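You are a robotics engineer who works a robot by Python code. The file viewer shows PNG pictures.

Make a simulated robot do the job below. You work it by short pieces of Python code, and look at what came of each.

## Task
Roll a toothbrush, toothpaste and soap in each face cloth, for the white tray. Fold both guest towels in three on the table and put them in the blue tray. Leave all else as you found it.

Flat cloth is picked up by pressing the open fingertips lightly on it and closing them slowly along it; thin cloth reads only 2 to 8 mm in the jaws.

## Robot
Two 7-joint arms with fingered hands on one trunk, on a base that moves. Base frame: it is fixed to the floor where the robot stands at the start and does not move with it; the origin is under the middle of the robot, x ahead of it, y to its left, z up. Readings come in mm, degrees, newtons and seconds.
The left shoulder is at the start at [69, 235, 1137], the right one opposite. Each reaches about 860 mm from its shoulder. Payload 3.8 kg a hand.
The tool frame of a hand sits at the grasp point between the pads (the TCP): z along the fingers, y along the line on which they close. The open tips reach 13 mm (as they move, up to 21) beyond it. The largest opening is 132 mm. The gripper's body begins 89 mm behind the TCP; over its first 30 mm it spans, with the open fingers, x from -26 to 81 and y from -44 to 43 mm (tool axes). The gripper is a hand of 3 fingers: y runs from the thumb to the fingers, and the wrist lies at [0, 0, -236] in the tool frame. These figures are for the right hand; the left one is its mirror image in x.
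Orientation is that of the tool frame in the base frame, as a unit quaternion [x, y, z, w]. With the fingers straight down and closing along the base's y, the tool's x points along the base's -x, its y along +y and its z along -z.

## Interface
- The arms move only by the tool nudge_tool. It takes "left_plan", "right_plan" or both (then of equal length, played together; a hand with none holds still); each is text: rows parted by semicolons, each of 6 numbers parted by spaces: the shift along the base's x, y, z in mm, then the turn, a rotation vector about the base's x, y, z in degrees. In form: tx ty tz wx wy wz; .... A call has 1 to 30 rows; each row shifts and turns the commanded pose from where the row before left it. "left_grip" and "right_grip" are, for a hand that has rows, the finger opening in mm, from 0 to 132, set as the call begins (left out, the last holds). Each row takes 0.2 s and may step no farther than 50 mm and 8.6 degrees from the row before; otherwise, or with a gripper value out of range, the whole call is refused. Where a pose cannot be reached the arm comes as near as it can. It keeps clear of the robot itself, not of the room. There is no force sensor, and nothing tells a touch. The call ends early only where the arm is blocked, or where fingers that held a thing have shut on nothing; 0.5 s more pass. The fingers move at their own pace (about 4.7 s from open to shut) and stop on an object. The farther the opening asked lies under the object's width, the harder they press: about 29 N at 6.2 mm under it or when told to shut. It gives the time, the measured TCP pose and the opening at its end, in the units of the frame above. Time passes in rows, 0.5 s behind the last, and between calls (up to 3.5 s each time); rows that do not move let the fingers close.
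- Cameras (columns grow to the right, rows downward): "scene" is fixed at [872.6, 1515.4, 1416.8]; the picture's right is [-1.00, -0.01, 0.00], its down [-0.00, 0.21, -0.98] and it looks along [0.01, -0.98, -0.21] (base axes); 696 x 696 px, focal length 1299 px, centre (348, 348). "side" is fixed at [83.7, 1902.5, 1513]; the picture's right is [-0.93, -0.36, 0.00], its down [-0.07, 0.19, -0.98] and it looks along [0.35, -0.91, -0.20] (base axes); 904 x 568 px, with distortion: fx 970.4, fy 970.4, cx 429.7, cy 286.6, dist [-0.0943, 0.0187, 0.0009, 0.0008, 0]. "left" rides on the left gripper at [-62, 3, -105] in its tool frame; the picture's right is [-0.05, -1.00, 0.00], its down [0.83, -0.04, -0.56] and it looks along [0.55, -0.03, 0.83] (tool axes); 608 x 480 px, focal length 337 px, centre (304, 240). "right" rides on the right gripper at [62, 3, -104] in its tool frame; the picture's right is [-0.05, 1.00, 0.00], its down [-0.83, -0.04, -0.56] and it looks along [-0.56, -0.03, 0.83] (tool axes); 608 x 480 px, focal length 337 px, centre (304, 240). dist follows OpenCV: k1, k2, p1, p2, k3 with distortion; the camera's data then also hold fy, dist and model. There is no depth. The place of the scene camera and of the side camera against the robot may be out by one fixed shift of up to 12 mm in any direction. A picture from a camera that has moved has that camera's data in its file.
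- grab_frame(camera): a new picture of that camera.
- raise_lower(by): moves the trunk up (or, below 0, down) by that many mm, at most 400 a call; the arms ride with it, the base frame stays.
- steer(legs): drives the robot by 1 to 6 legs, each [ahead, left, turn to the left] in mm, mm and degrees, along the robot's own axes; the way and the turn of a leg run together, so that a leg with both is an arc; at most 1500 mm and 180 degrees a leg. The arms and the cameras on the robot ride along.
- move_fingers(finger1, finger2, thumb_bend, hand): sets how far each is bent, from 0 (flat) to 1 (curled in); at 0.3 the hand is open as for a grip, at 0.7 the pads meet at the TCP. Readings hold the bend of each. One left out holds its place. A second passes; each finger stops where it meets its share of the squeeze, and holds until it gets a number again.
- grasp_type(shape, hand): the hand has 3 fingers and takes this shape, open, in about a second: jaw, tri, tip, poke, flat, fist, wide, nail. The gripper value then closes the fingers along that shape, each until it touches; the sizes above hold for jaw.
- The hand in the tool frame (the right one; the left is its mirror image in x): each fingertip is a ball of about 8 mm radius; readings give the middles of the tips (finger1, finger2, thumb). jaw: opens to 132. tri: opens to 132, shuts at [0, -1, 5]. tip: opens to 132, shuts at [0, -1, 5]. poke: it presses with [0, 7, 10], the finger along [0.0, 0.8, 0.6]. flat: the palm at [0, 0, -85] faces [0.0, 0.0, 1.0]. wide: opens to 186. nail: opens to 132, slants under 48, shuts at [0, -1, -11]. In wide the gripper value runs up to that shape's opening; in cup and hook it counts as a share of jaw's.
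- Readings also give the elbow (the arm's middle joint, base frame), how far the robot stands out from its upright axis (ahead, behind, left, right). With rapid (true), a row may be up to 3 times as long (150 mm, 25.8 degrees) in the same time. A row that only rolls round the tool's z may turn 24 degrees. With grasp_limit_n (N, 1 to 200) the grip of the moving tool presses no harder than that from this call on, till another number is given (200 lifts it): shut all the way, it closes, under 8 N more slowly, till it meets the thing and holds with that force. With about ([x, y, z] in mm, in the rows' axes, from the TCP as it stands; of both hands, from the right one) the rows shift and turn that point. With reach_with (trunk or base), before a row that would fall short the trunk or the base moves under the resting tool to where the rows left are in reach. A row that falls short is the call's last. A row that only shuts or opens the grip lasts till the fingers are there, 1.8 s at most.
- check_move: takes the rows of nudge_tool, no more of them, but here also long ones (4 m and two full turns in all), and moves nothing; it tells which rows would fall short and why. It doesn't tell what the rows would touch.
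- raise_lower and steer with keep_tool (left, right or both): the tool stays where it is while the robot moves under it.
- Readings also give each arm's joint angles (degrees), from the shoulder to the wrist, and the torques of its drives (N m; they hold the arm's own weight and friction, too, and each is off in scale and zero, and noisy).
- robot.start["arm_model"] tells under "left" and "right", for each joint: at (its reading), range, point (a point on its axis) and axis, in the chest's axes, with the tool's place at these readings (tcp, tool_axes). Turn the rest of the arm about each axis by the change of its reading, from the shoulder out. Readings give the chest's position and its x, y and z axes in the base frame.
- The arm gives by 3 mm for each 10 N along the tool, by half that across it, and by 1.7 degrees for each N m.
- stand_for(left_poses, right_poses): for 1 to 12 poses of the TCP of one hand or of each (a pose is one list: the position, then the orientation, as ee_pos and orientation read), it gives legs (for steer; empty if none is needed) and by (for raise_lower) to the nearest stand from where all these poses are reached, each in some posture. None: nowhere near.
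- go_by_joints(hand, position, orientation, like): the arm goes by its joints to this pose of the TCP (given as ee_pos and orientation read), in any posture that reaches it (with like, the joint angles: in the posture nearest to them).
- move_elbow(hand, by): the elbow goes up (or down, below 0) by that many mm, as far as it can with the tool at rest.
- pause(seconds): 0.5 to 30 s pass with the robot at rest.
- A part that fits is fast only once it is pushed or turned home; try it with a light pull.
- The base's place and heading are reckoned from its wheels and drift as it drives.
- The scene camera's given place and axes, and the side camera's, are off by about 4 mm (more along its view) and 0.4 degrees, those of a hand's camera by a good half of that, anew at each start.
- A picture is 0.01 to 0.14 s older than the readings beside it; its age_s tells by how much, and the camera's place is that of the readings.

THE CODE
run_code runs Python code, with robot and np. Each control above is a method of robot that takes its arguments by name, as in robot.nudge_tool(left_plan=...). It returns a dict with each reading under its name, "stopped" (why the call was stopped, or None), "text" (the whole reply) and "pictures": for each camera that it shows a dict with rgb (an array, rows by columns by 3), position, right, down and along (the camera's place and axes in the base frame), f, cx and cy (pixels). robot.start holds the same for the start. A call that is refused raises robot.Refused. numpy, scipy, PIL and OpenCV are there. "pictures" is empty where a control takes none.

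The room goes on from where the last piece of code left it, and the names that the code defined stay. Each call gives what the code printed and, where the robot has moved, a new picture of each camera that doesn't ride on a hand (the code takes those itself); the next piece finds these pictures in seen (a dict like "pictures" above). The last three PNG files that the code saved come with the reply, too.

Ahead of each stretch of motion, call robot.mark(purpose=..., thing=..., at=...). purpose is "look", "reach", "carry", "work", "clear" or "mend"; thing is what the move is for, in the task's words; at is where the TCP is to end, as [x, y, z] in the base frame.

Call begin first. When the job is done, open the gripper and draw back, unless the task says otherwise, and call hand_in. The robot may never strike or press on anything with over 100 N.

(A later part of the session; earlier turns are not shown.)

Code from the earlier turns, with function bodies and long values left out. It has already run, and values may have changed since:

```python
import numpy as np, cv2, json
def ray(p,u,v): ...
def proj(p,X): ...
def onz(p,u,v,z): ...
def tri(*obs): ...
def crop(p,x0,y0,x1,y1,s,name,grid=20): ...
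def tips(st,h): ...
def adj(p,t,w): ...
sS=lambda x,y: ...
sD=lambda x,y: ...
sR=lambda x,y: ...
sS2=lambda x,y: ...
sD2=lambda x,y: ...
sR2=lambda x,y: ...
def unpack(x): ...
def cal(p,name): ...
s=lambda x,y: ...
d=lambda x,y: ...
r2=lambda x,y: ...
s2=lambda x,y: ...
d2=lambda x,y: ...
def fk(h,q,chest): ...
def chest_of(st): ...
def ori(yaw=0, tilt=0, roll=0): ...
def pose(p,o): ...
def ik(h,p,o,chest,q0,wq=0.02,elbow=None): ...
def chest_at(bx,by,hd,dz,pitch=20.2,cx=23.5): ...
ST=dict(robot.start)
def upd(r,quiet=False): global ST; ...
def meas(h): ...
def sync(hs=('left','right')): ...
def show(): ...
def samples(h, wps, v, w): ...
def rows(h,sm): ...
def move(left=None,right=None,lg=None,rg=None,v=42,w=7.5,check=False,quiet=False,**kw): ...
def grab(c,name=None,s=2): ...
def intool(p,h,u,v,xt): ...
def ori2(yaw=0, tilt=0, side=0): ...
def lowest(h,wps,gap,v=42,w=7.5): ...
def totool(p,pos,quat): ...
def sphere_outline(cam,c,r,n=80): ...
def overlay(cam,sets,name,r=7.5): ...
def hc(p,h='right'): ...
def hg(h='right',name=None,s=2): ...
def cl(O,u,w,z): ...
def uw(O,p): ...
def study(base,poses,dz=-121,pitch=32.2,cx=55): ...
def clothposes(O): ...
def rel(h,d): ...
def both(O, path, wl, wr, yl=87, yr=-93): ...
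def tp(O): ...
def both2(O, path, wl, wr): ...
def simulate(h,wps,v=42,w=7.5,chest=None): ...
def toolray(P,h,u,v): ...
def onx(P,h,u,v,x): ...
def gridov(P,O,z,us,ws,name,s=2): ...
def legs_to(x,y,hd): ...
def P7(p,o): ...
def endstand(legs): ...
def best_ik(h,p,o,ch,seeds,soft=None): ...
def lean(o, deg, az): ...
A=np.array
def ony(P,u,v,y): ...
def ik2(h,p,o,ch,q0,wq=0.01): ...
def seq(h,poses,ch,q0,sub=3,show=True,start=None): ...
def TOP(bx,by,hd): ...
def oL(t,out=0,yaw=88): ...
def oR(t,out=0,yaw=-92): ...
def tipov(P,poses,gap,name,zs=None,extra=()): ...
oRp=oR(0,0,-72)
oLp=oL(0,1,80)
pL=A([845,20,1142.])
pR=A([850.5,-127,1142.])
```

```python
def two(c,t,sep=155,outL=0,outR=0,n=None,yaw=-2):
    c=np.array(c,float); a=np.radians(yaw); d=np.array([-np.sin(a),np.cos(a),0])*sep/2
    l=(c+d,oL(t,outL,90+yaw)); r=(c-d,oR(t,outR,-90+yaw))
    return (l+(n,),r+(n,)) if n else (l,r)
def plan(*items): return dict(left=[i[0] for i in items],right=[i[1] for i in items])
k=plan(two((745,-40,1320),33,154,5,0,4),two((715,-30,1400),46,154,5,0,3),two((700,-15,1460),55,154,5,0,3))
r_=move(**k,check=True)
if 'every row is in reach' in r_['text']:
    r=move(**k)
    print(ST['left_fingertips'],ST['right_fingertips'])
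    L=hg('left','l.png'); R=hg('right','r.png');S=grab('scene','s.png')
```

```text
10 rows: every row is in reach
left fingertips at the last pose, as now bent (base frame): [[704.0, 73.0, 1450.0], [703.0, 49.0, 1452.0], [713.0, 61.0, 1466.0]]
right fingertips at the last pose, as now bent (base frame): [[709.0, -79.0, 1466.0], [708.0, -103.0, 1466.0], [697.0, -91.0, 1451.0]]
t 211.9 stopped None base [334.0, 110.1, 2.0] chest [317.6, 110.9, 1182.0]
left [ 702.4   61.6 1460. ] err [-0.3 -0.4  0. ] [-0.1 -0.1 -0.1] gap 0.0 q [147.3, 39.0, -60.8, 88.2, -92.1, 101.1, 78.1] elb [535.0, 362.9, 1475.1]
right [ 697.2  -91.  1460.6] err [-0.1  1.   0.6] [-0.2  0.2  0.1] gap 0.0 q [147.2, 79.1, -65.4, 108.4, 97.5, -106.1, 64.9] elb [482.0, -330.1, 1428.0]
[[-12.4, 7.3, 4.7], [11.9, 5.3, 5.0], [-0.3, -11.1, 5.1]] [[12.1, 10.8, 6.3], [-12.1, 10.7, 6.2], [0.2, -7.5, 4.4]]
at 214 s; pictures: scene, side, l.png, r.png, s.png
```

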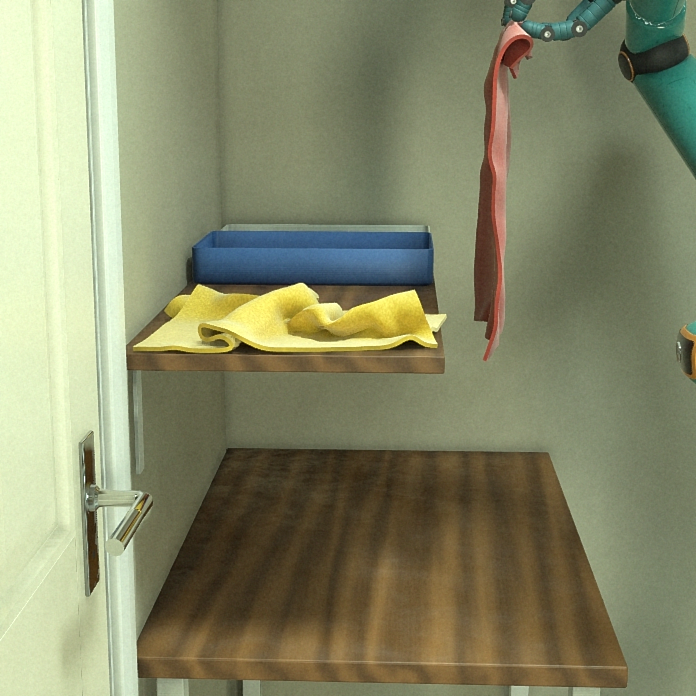

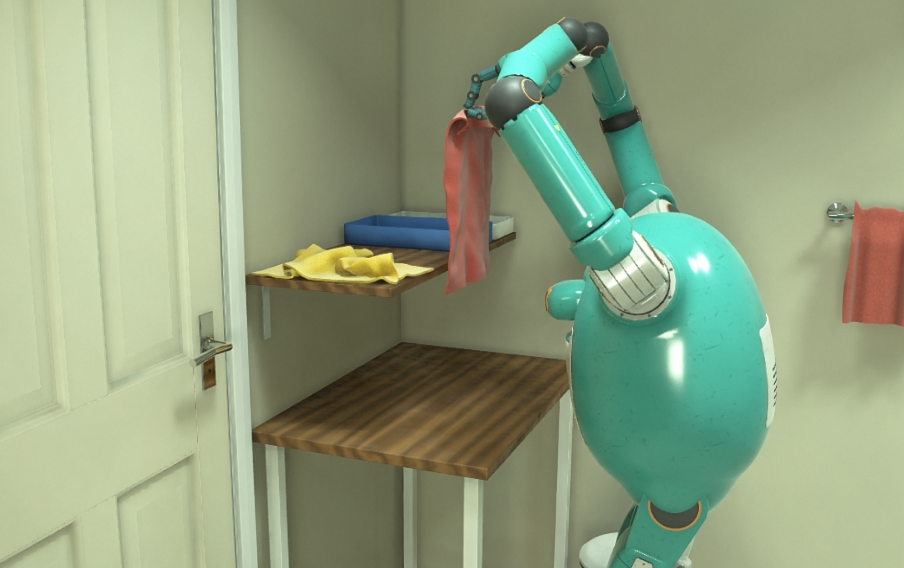

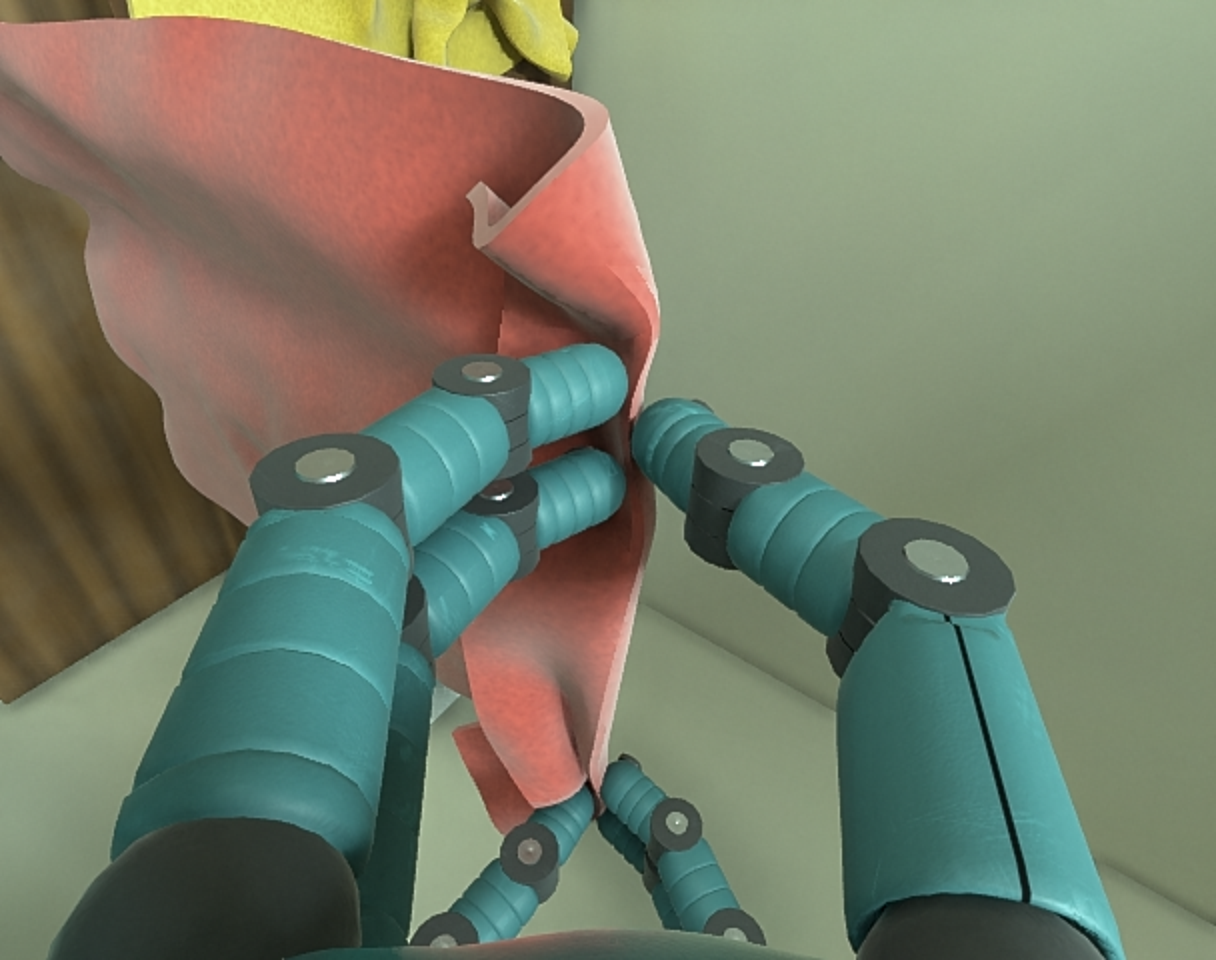

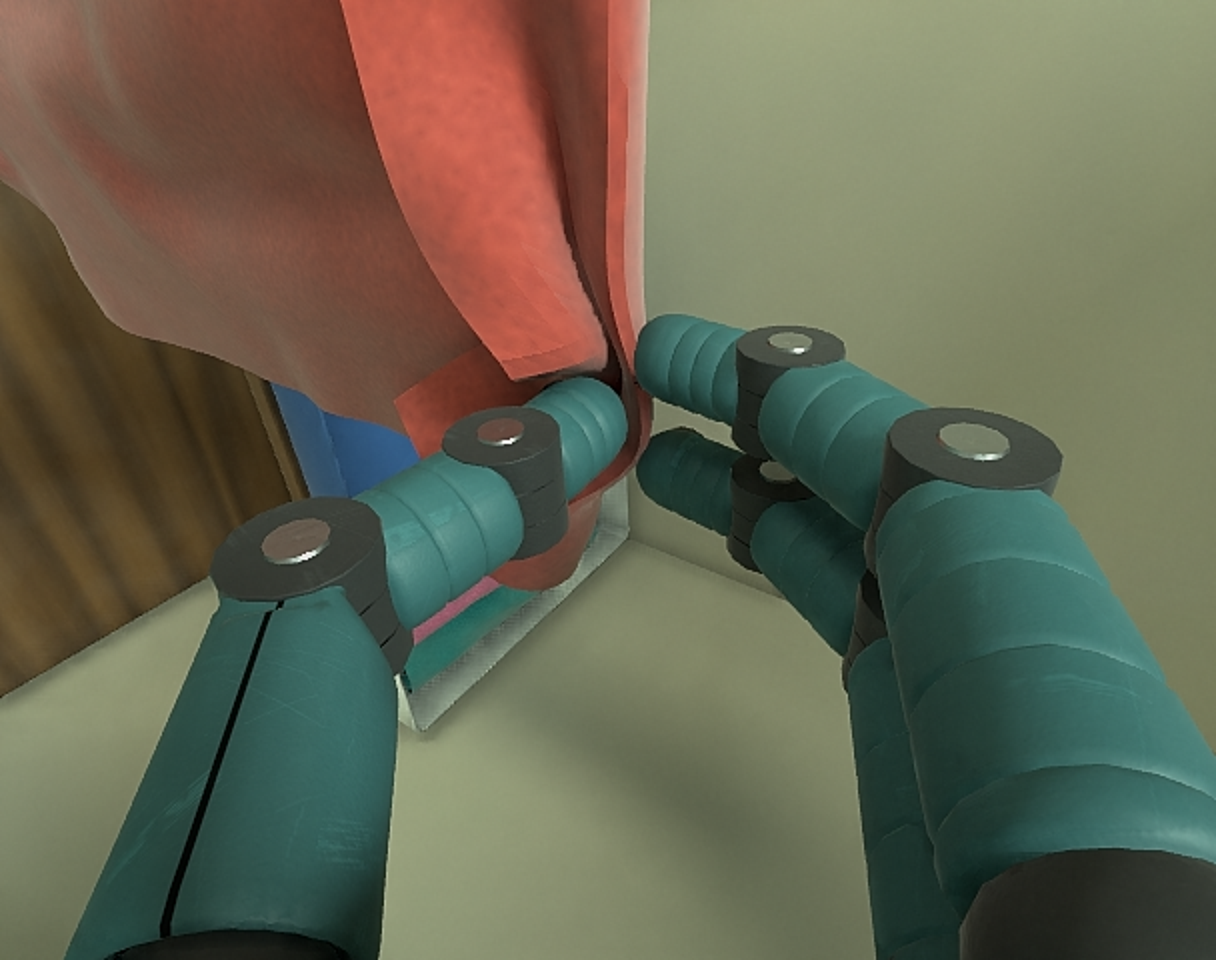

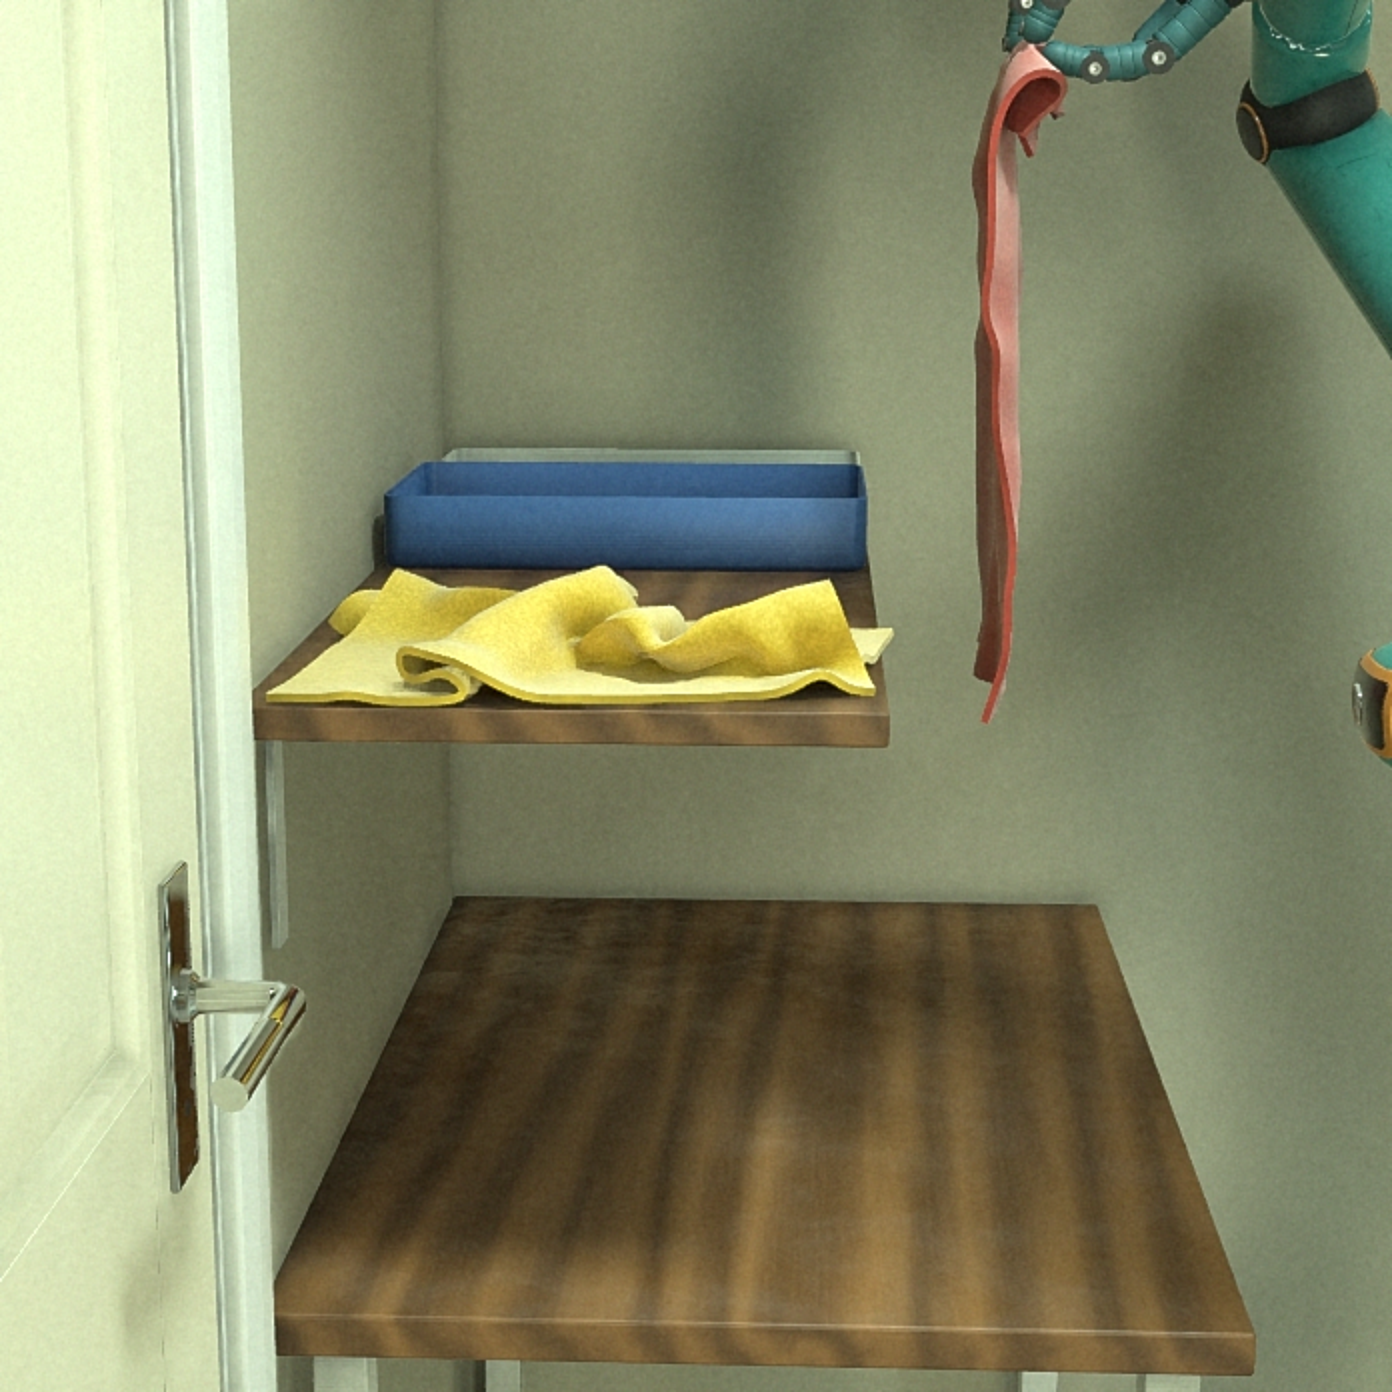

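```python
Sc_=cal(S,'scene'); D=cal(grab('side','d0.png'),'side')
crop(D,420,90,530,310,6,'d.png',grid=10)
crop(Sc_,470,0,560,100,10,'s.png',grid=10)
crop(Sc_,460,290,540,370,10,'g1.png',grid=10)
print(np.round(ony(Sc_,493.5,361,118)),np.round(ony(Sc_,487,338,-150)))
```

```text
[ 736.  118. 1095.] [ 718. -150. 1065.]
at 216 s; pictures: d.png, s.png, g1.png
```

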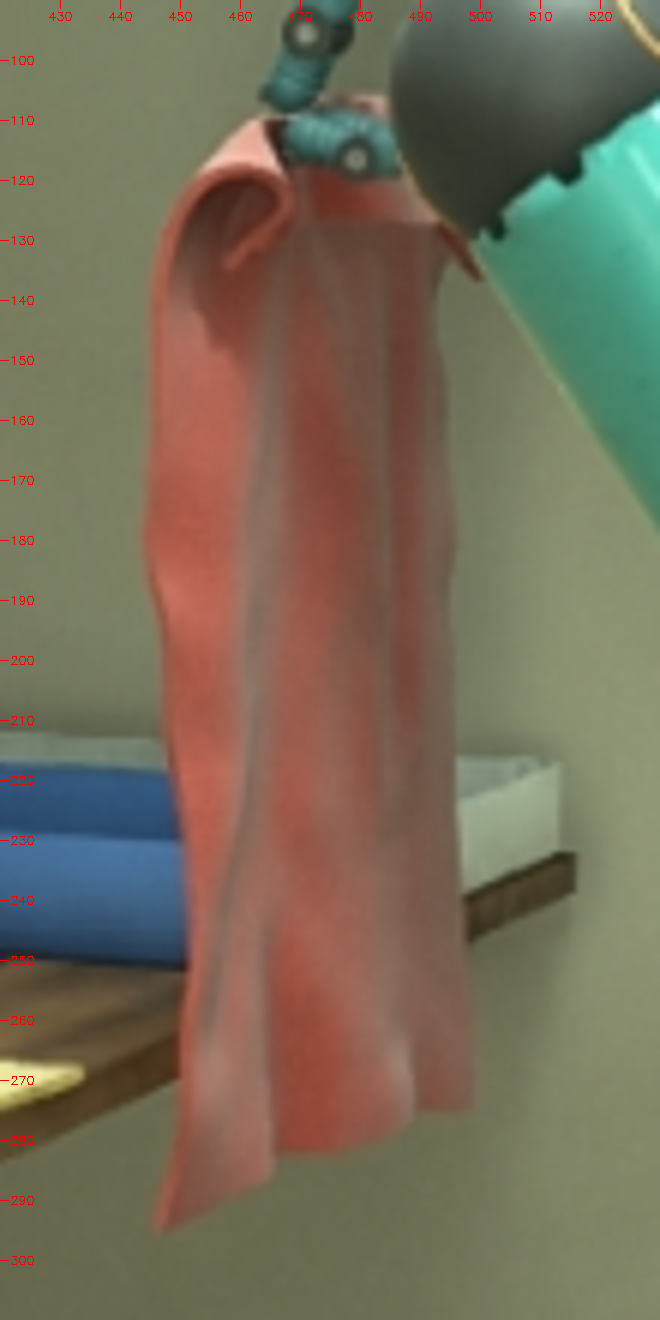

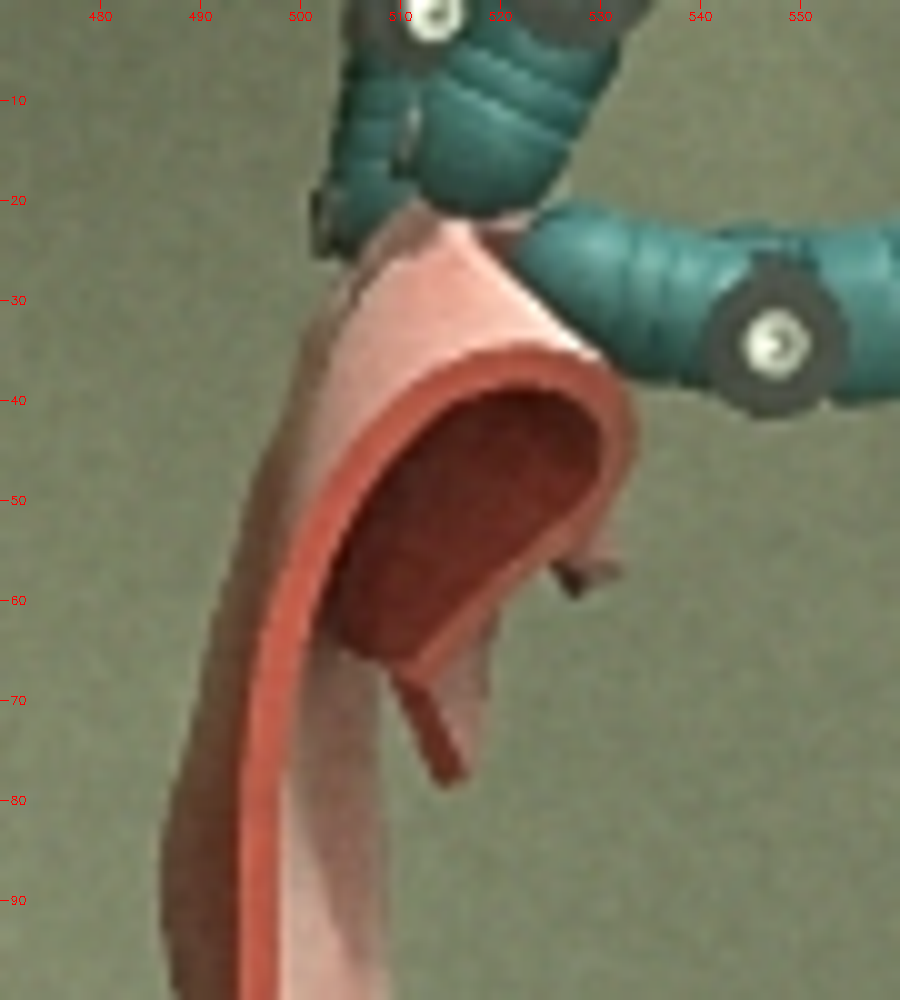

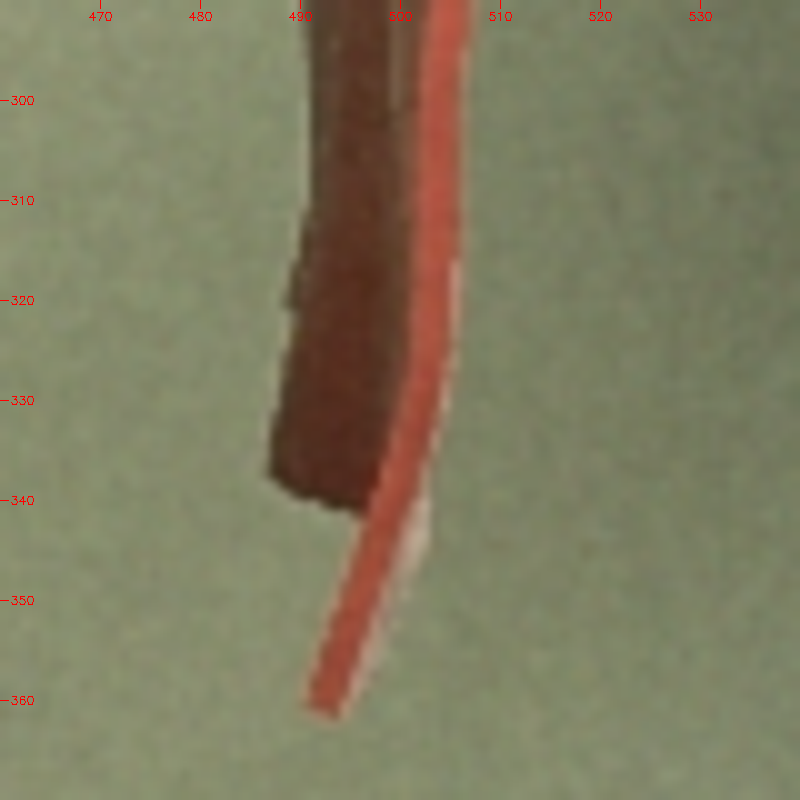

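```python
print(tri((Sc_,493,361),(D,446.5,295)))
tr=[(493,361),(503,330),(505,300),(507,265),(501,215),(496,180),(497,140),(496,80),(499,60),(505,48),(514,39),(523,36),(531,39),(533,44),(528,53),(511,68)]
P_=np.array([ony(Sc_,a,b,113) for a,b in tr]); print('side edge length',np.linalg.norm(np.diff(P_,axis=0),axis=1).sum())
k1=plan(two((640,25,1370),38,154,3,0,4),two((585,65,1250),18,154,0,0,4),two((566,80,1185),10,154,0,0,3),two((566,80,1142),8,154,0,0,2))
k2=plan(two((610,80,1132),9,154,1,0,2),two((660,80,1108),12,154,3,0,2),two((740,80,1043),22,154,7,0,4))
simulate('left',k1['left']+k2['left']); simulate('right',k1['right']+k2['right'])
r_=move(left=k1['left']+k2['left'],right=k1['right']+k2['right'],check=True)
```

```text
(array([ 736.4,  116.6, 1094.4]), [array([-0. , -0.1]), array([ 0.1, -0. ])])
side edge length 415.4930964638341
   left [ 688.   72. 1438.] err 0.0 [146.  40. -60.  92. -88. 103.  81.] elb [ 539.  371. 1472.] wr [ 506.   97. 1586.]
   left [ 673.   82. 1415.] err 0.0 [145.  42. -59.  95. -84. 105.  84.] elb [ 543.  380. 1468.] wr [ 502.  104. 1577.]
   left [ 658.   92. 1392.] err 0.0 [143.  43. -58.  98. -79. 105.  87.] elb [ 547.  388. 1463.] wr [ 500.  112. 1567.]
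   left [ 643.  102. 1370.] err 0.0 [142.  44. -57. 102. -75. 106.  90.] elb [ 551.  397. 1458.] wr [ 498.  119. 1555.]
   left [ 629.  112. 1340.] err 0.0 [140.  45. -57. 106. -70. 105.  94.] elb [ 558.  406. 1449.] wr [ 501.  126. 1538.]
   left [ 615.  122. 1310.] err 0.0 [137.  46. -57. 110. -66. 104.  97.] elb [ 566.  414. 1440.] wr [ 505.  132. 1518.]
   left [ 601.  132. 1280.] err 0.0 [134.  47. -57. 114. -62. 103. 100.] elb [ 574.  422. 1429.] wr [ 509.  138. 1497.]
   left [ 588.  142. 1250.] err 0.0 [131.  48. -57. 118. -59. 101. 102.] elb [ 582.  430. 1418.] wr [ 515.  144. 1474.]
   left [ 581.  147. 1228.] err 0.0 [129.  49. -57. 121. -58.  99. 104.] elb [ 588.  436. 1408.] wr [ 519.  149. 1456.]
   left [ 575.  152. 1207.] err 0.0 [127.  49. -58. 124. -58.  97. 105.] elb [ 594.  442. 1397.] wr [ 523.  154. 1437.]
   left [ 569.  157. 1185.] err 0.0 [124.  49. -58. 126. -58.  95. 106.] elb [ 601.  447. 1386.] wr [ 528.  158. 1417.]
   left [ 569.  157. 1164.] err 0.0 [122.  49. -60. 129. -59.  93. 107.] elb [ 608.  447. 1376.] wr [ 532.  158. 1397.]
   left [ 569.  157. 1142.] err 0.0 [120.  48. -61. 131. -62.  91. 108.] elb [ 614.  447. 1365.] wr [ 536.  158. 1376.]
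   left [ 591.  157. 1137.] err 0.0 [118.  49. -63. 129. -65.  91. 105.] elb [ 618.  453. 1356.] wr [ 556.  160. 1370.]
   left [ 613.  157. 1132.] err 0.0 [116.  49. -64. 127. -68.  91. 101.] elb [ 620.  458. 1347.] wr [ 576.  162. 1365.]
   left [ 638.  157. 1120.] err 0.0 [114.  50. -66. 126. -72.  90.  98.] elb [ 624.  464. 1335.] wr [ 595.  167. 1352.]
   left [ 663.  157. 1108.] err 0.0 [112.  51. -67. 124. -77.  89.  95.] elb [ 626.  470. 1323.] wr [ 614.  171. 1338.]
   left [ 683.  157. 1092.] err 0.0 [109.  51. -69. 124. -83.  87.  94.] elb [ 629.  474. 1312.] wr [ 624.  175. 1320.]
   left [ 703.  157. 1076.] err 0.0 [107.  51. -71. 124. -88.  84.  93.] elb [ 631.  479. 1300.] wr [ 634.  180. 1300.]
   left [ 723.  157. 1059.] err 0.0 [105.  51. -73. 124. -94.  82.  92.] elb [ 633.  483. 1287.] wr [ 644.  184. 1280.]
   left [ 743.  157. 1043.] err 0.0 [ 102.   51.  -74.  123. -100.   79.   91.] elb [ 635.  487. 1274.] wr [ 655.  189. 1260.]
   right [ 682.  -82. 1438.] err 0.0 [ 147.   79.  -65.  111.  102. -107.   69.] elb [ 483. -329. 1428.] wr [ 500.  -76. 1587.]
   right [ 667.  -72. 1415.] err 0.0 [ 147.   78.  -65.  113.  107. -108.   73.] elb [ 485. -326. 1430.] wr [ 496.  -66. 1577.]
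   right [ 652.  -62. 1392.] err 0.0 [ 147.   77.  -66.  115.  111. -108.   77.] elb [ 487. -323. 1431.] wr [ 494.  -56. 1567.]
   right [ 637.  -52. 1370.] err 0.0 [ 147.   77.  -66.  117.  116. -108.   81.] elb [ 490. -319. 1433.] wr [ 492.  -47. 1556.]
   right [ 624.  -42. 1340.] err 0.0 [ 146.   76.  -66.  120.  121. -106.   85.] elb [ 496. -317. 1432.] wr [ 495.  -37. 1538.]
   right [ 610.  -32. 1310.] err 0.0 [ 144.   75.  -67.  123.  124. -103.   89.] elb [ 502. -314. 1430.] wr [ 499.  -28. 1518.]
   right [ 596.  -22. 1280.] err 0.0 [ 143.   74.  -68.  126.  128. -100.   92.] elb [ 510. -310. 1429.] wr [ 504.  -19. 1497.]
   right [ 582.  -12. 1250.] err 0.0 [141.  73. -69. 129. 131. -96.  95.] elb [ 520. -304. 1426.] wr [ 509.   -9. 1474.]
   right [ 576.   -7. 1228.] err 0.0 [139.  72. -70. 131. 131. -94.  97.] elb [ 528. -302. 1423.] wr [ 514.   -5. 1456.]
   right [ 570.   -2. 1207.] err 0.0 [137.  71. -71. 134. 131. -91.  99.] elb [ 536. -298. 1419.] wr [ 518.   -0. 1437.]
   right [ 563.    3. 1185.] err 0.0 [136.  70. -72. 136. 131. -88. 100.] elb [ 545. -294. 1415.] wr [ 522.    4. 1417.]
   right [ 563.    3. 1164.] err 0.0 [133.  69. -73. 138. 129. -85. 102.] elb [ 552. -293. 1409.] wr [ 526.    4. 1397.]
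   right [ 563.    3. 1142.] err 0.0 [131.  69. -75. 141. 126. -83. 103.] elb [ 560. -292. 1402.] wr [ 530.    4. 1376.]
   right [ 585.    3. 1137.] err 0.0 [129.  68. -76. 138. 123. -83. 100.] elb [ 566. -294. 1394.] wr [ 550.    4. 1370.]
   right [ 607.    3. 1132.] err 0.0 [127.  68. -78. 136. 119. -83.  98.] elb [ 572. -294. 1387.] wr [ 570.    4. 1365.]
   right [ 632.    3. 1120.] err 0.0 [125.  68. -80. 135. 114. -83.  96.] elb [ 580. -293. 1379.] wr [ 589.    5. 1352.]
   right [ 657.    3. 1108.] err 0.0 [123.  67. -82. 133. 109. -82.  95.] elb [ 588. -292. 1370.] wr [ 608.    5. 1339.]
   right [ 677.    3. 1092.] err 0.0 [121.  66. -84. 133. 103. -80.  95.] elb [ 595. -290. 1362.] wr [ 618.    5. 1320.]
   right [ 697.    3. 1076.] err 0.0 [119.  65. -86. 132.  97. -79.  96.] elb [ 602. -288. 1353.] wr [ 628.    5. 1301.]
   right [ 717.    3. 1059.] err 0.0 [117.  64. -88. 131.  91. -77.  96.] elb [ 610. -286. 1343.] wr [ 639.    6. 1282.]
   right [ 737.    3. 1043.] err 0.0 [115.  63. -90. 130.  85. -76.  97.] elb [ 617. -283. 1333.] wr [ 649.    6. 1262.]
21 rows: every row is in reach
left fingertips at the last pose, as now bent (base frame): [[739.0, 168.0, 1035.0], [738.0, 145.0, 1038.0], [754.0, 156.0, 1043.0]]
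right fingertips at the last pose, as now bent (base frame): [[750.0, 15.0, 1042.0], [749.0, -8.0, 1042.0], [732.0, 4.0, 1038.0]]
at 216 s; pictures: scene, side
```

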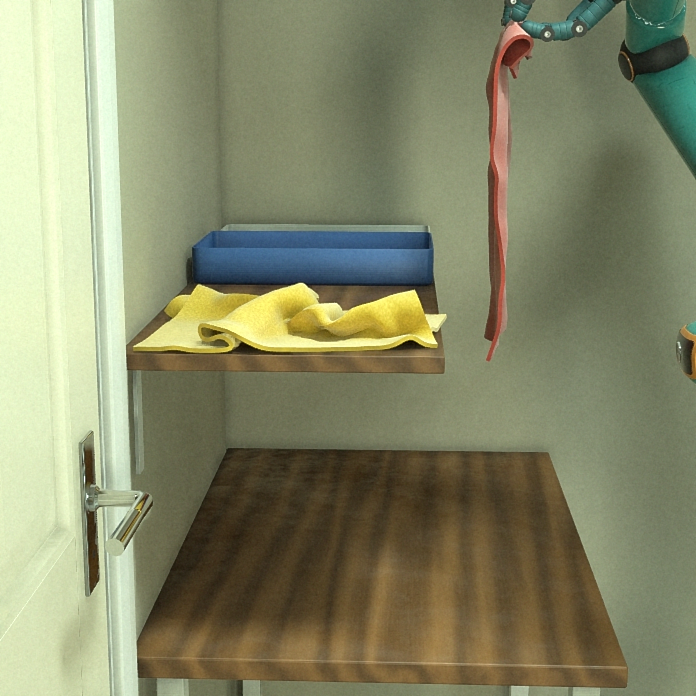

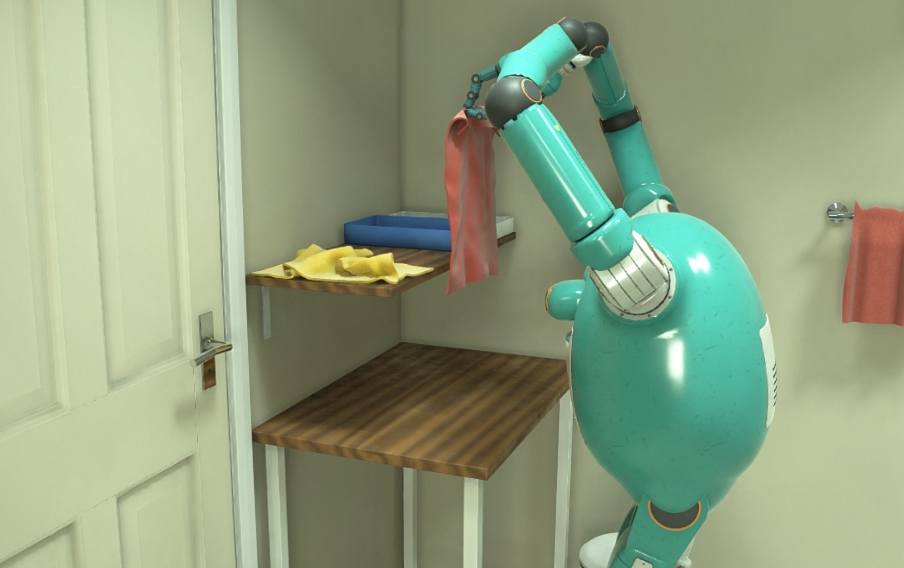

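```python
robot.mark(purpose="carry",thing="guest towel",at=[737,3,1043])
k1=plan(two((690,-8,1448),52,154,5,0,1),two((640,25,1370),38,154,3,0,3),two((587,65,1255),18,154,0,0,4),two((570,78,1205),11,154,0,0,2),two((567,80,1188),10,154,0,0,2))
r=move(**k1)
print(ST['left_fingertips'],ST['right_fingertips'])
L=hg('left','l.png'); R=hg('right','r.png');S=grab('scene','s.png')
```

```text
t 219.1 stopped None base [334.0, 110.1, 2.0] chest [318.5, 111.3, 1181.4]
left [ 569.4  156.8 1187.6] err [-0.3 -0.2 -0.4] [ 0.1  0.3 -0. ] gap 0.0 q [130.2, 52.1, -65.0, 125.9, -55.0, 90.5, 102.0] elb [580.8, 451.9, 1407.9]
right [ 564.2    3.9 1188.5] err [-0.1  0.9  0.5] [-0.1  0.1 -0. ] gap 0.0 q [136.5, 69.5, -72.1, 135.0, 131.5, -88.3, 100.0] elb [544.2, -292.1, 1417.0]
[[-11.5, 7.9, 6.2], [12.0, 6.4, 6.4], [-0.3, -11.1, 5.1]] [[12.5, 9.3, 6.0], [-12.0, 9.6, 6.1], [-0.2, -8.0, 5.1]]
at 222 s; pictures: scene, side, l.png, r.png, s.png
```

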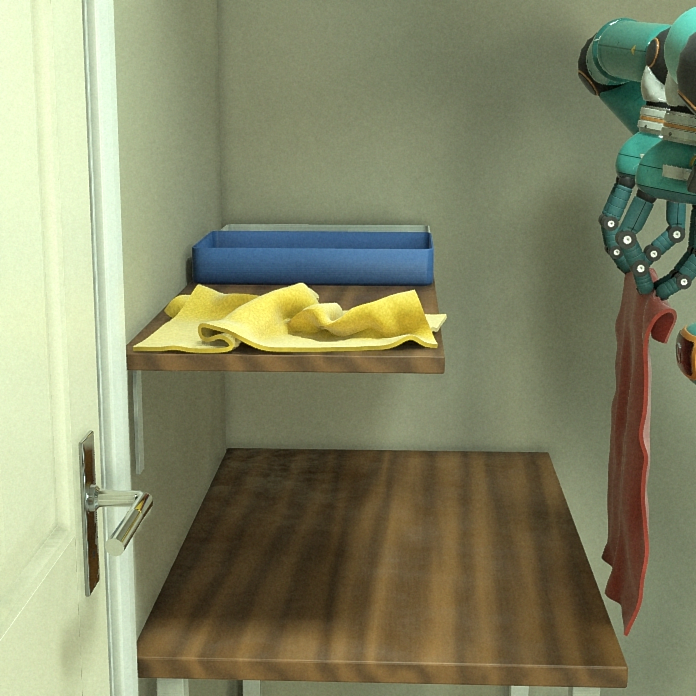

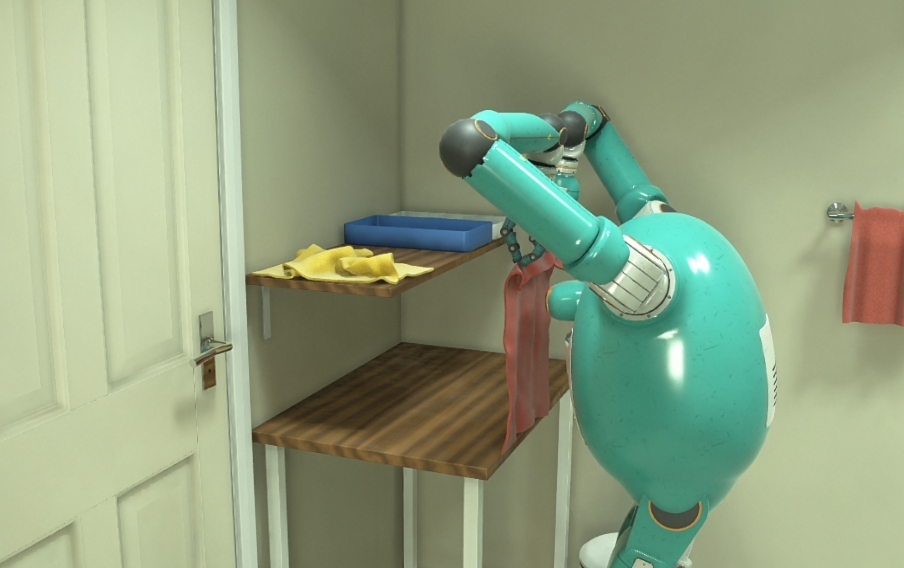

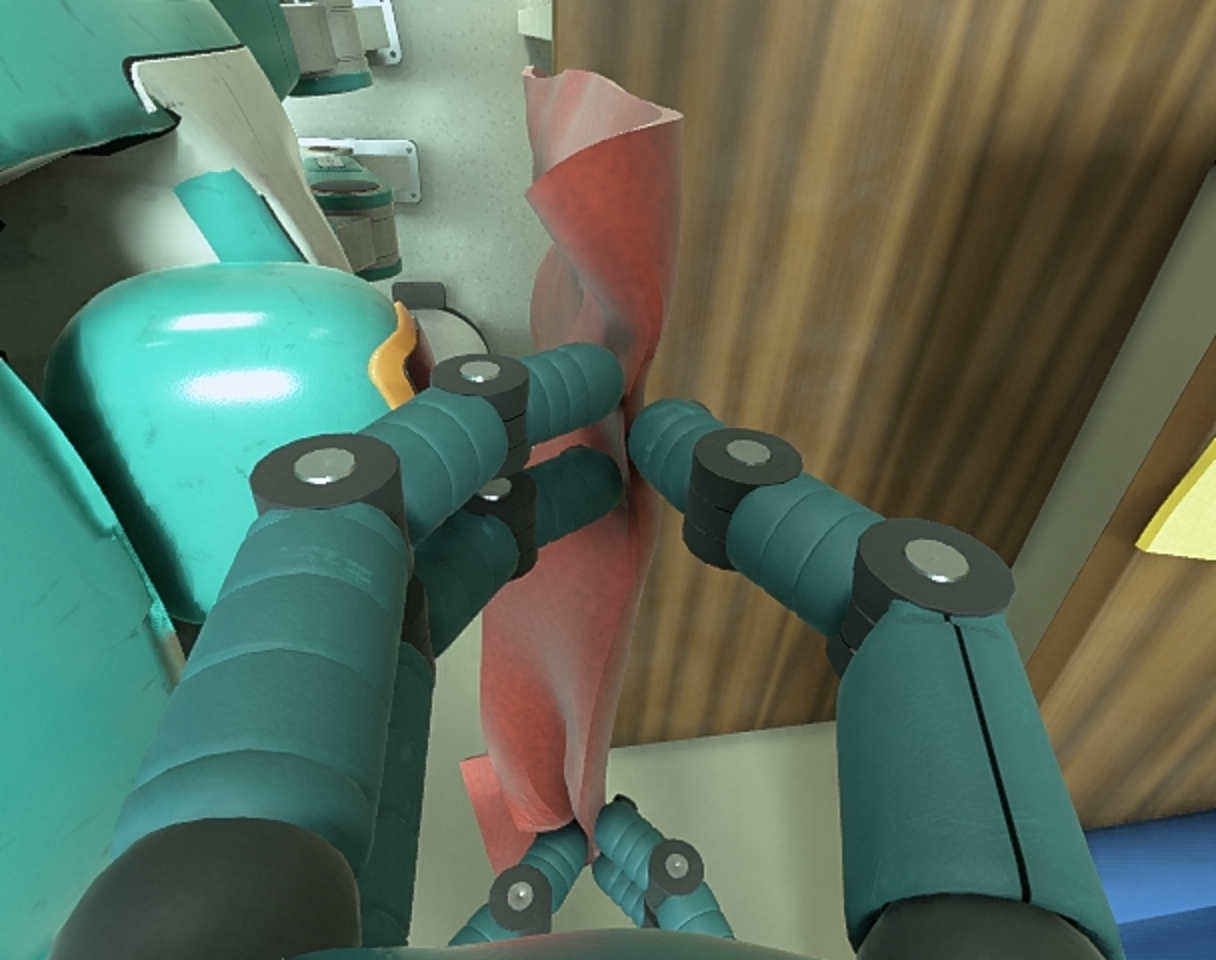

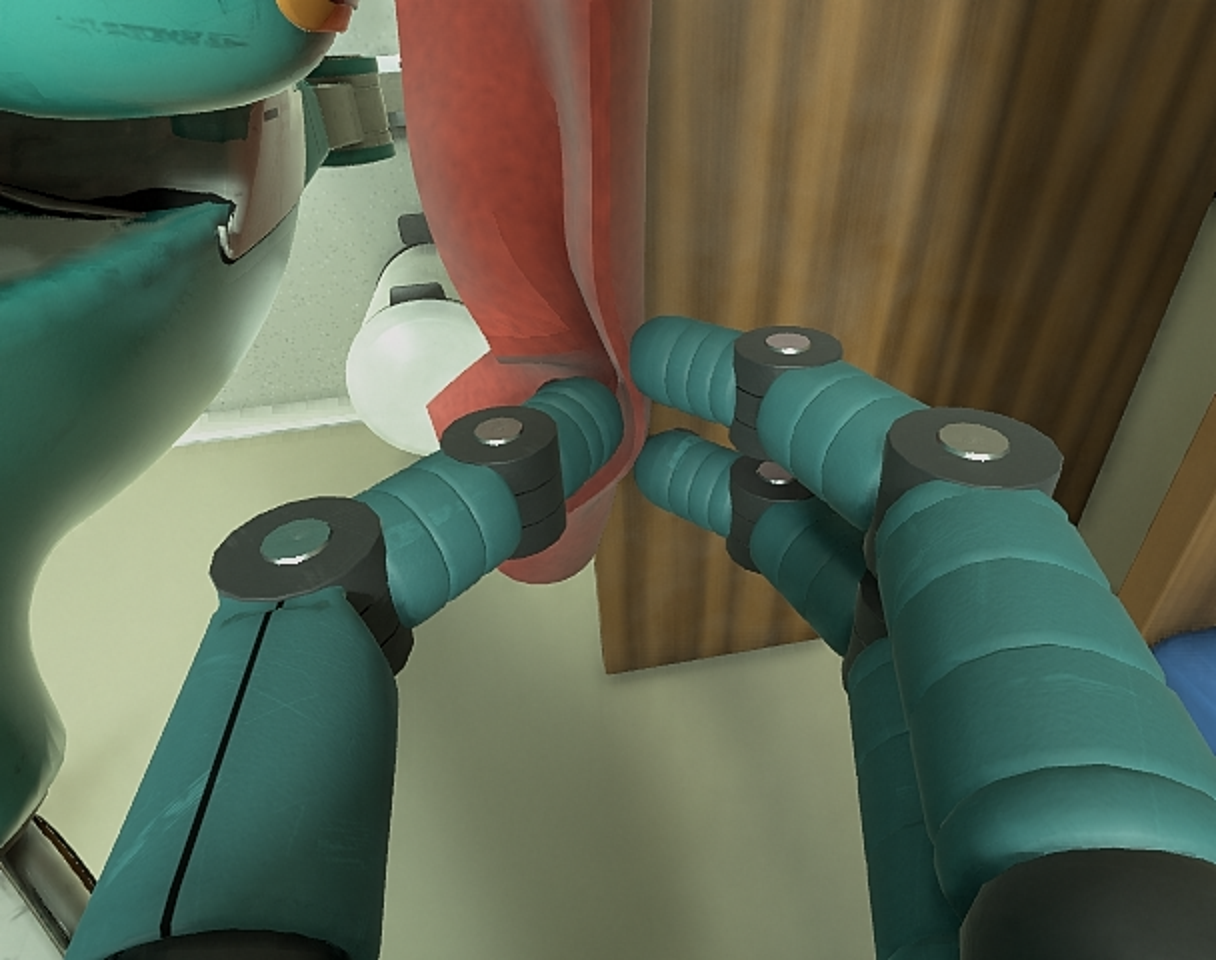

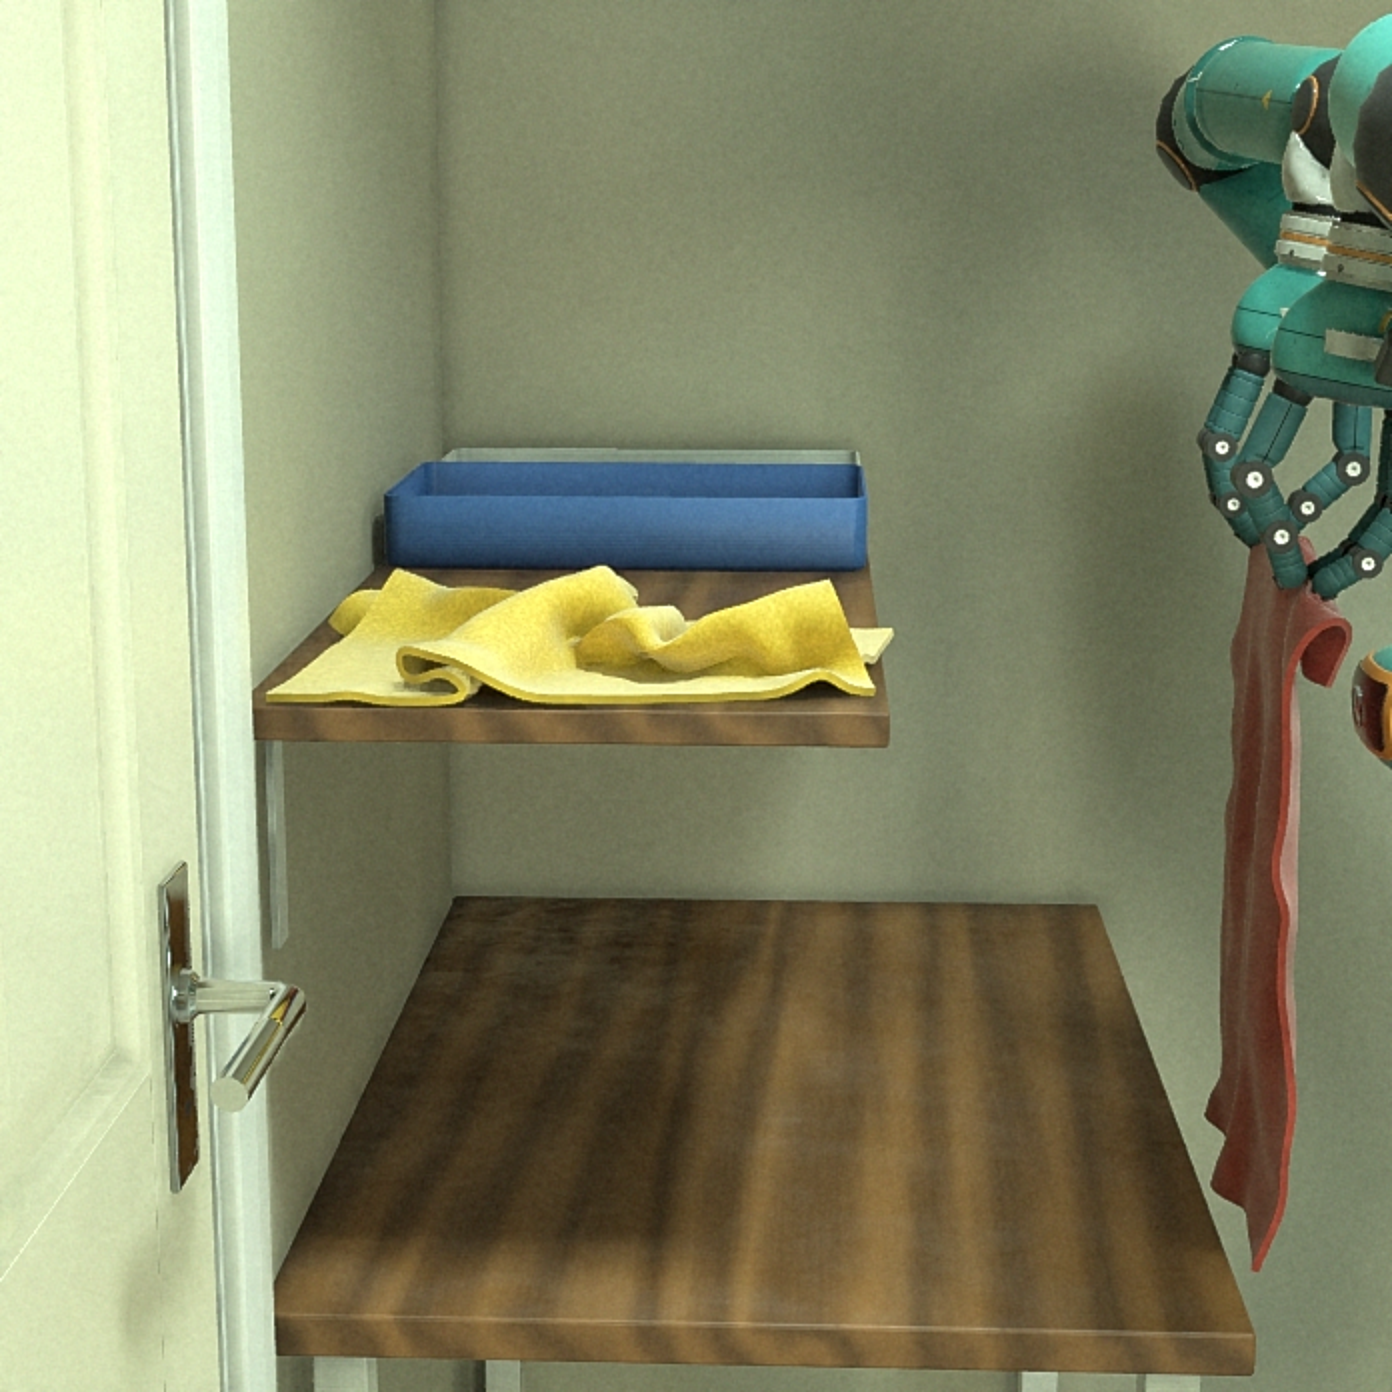

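```python
k2=plan(two((568,80,1160),9,154,0,0,2),two((610,80,1148),9,154,1,0,2),two((660,80,1114),12,154,3,0,2),two((740,80,1043),22,154,7,0,4))
r=move(**k2)
print(ST['left_fingertips'],ST['right_fingertips'])
L=hg('left','l.png'); R=hg('right','r.png');S=grab('scene','s.png')
```

```text
t 224.7 stopped None base [334.0, 110.1, 2.0] chest [318.2, 111.3, 1181.6]
left [ 742.6  157.  1042.9] err [-0.1  0.  -0.1] [ 0. -0. -0.] gap 0.0 q [108.5, 52.3, -81.3, 123.5, -97.5, 73.5, 92.3] elb [628.1, 483.1, 1302.1]
right [ 737.3    4.3 1043.4] err [-0.   1.3  0.4] [ 0.1 -0.1  0. ] gap 0.0 q [114.9, 62.6, -90.2, 130.5, 85.4, -75.8, 97.3] elb [617.0, -282.1, 1334.1]
[[-11.5, 7.1, 6.6], [12.0, 6.4, 6.4], [-0.3, -11.1, 5.1]] [[12.5, 9.3, 6.0], [-11.7, 10.9, 6.4], [-0.2, -8.0, 5.1]]
at 225 s; pictures: scene, side, l.png, r.png, s.png
```

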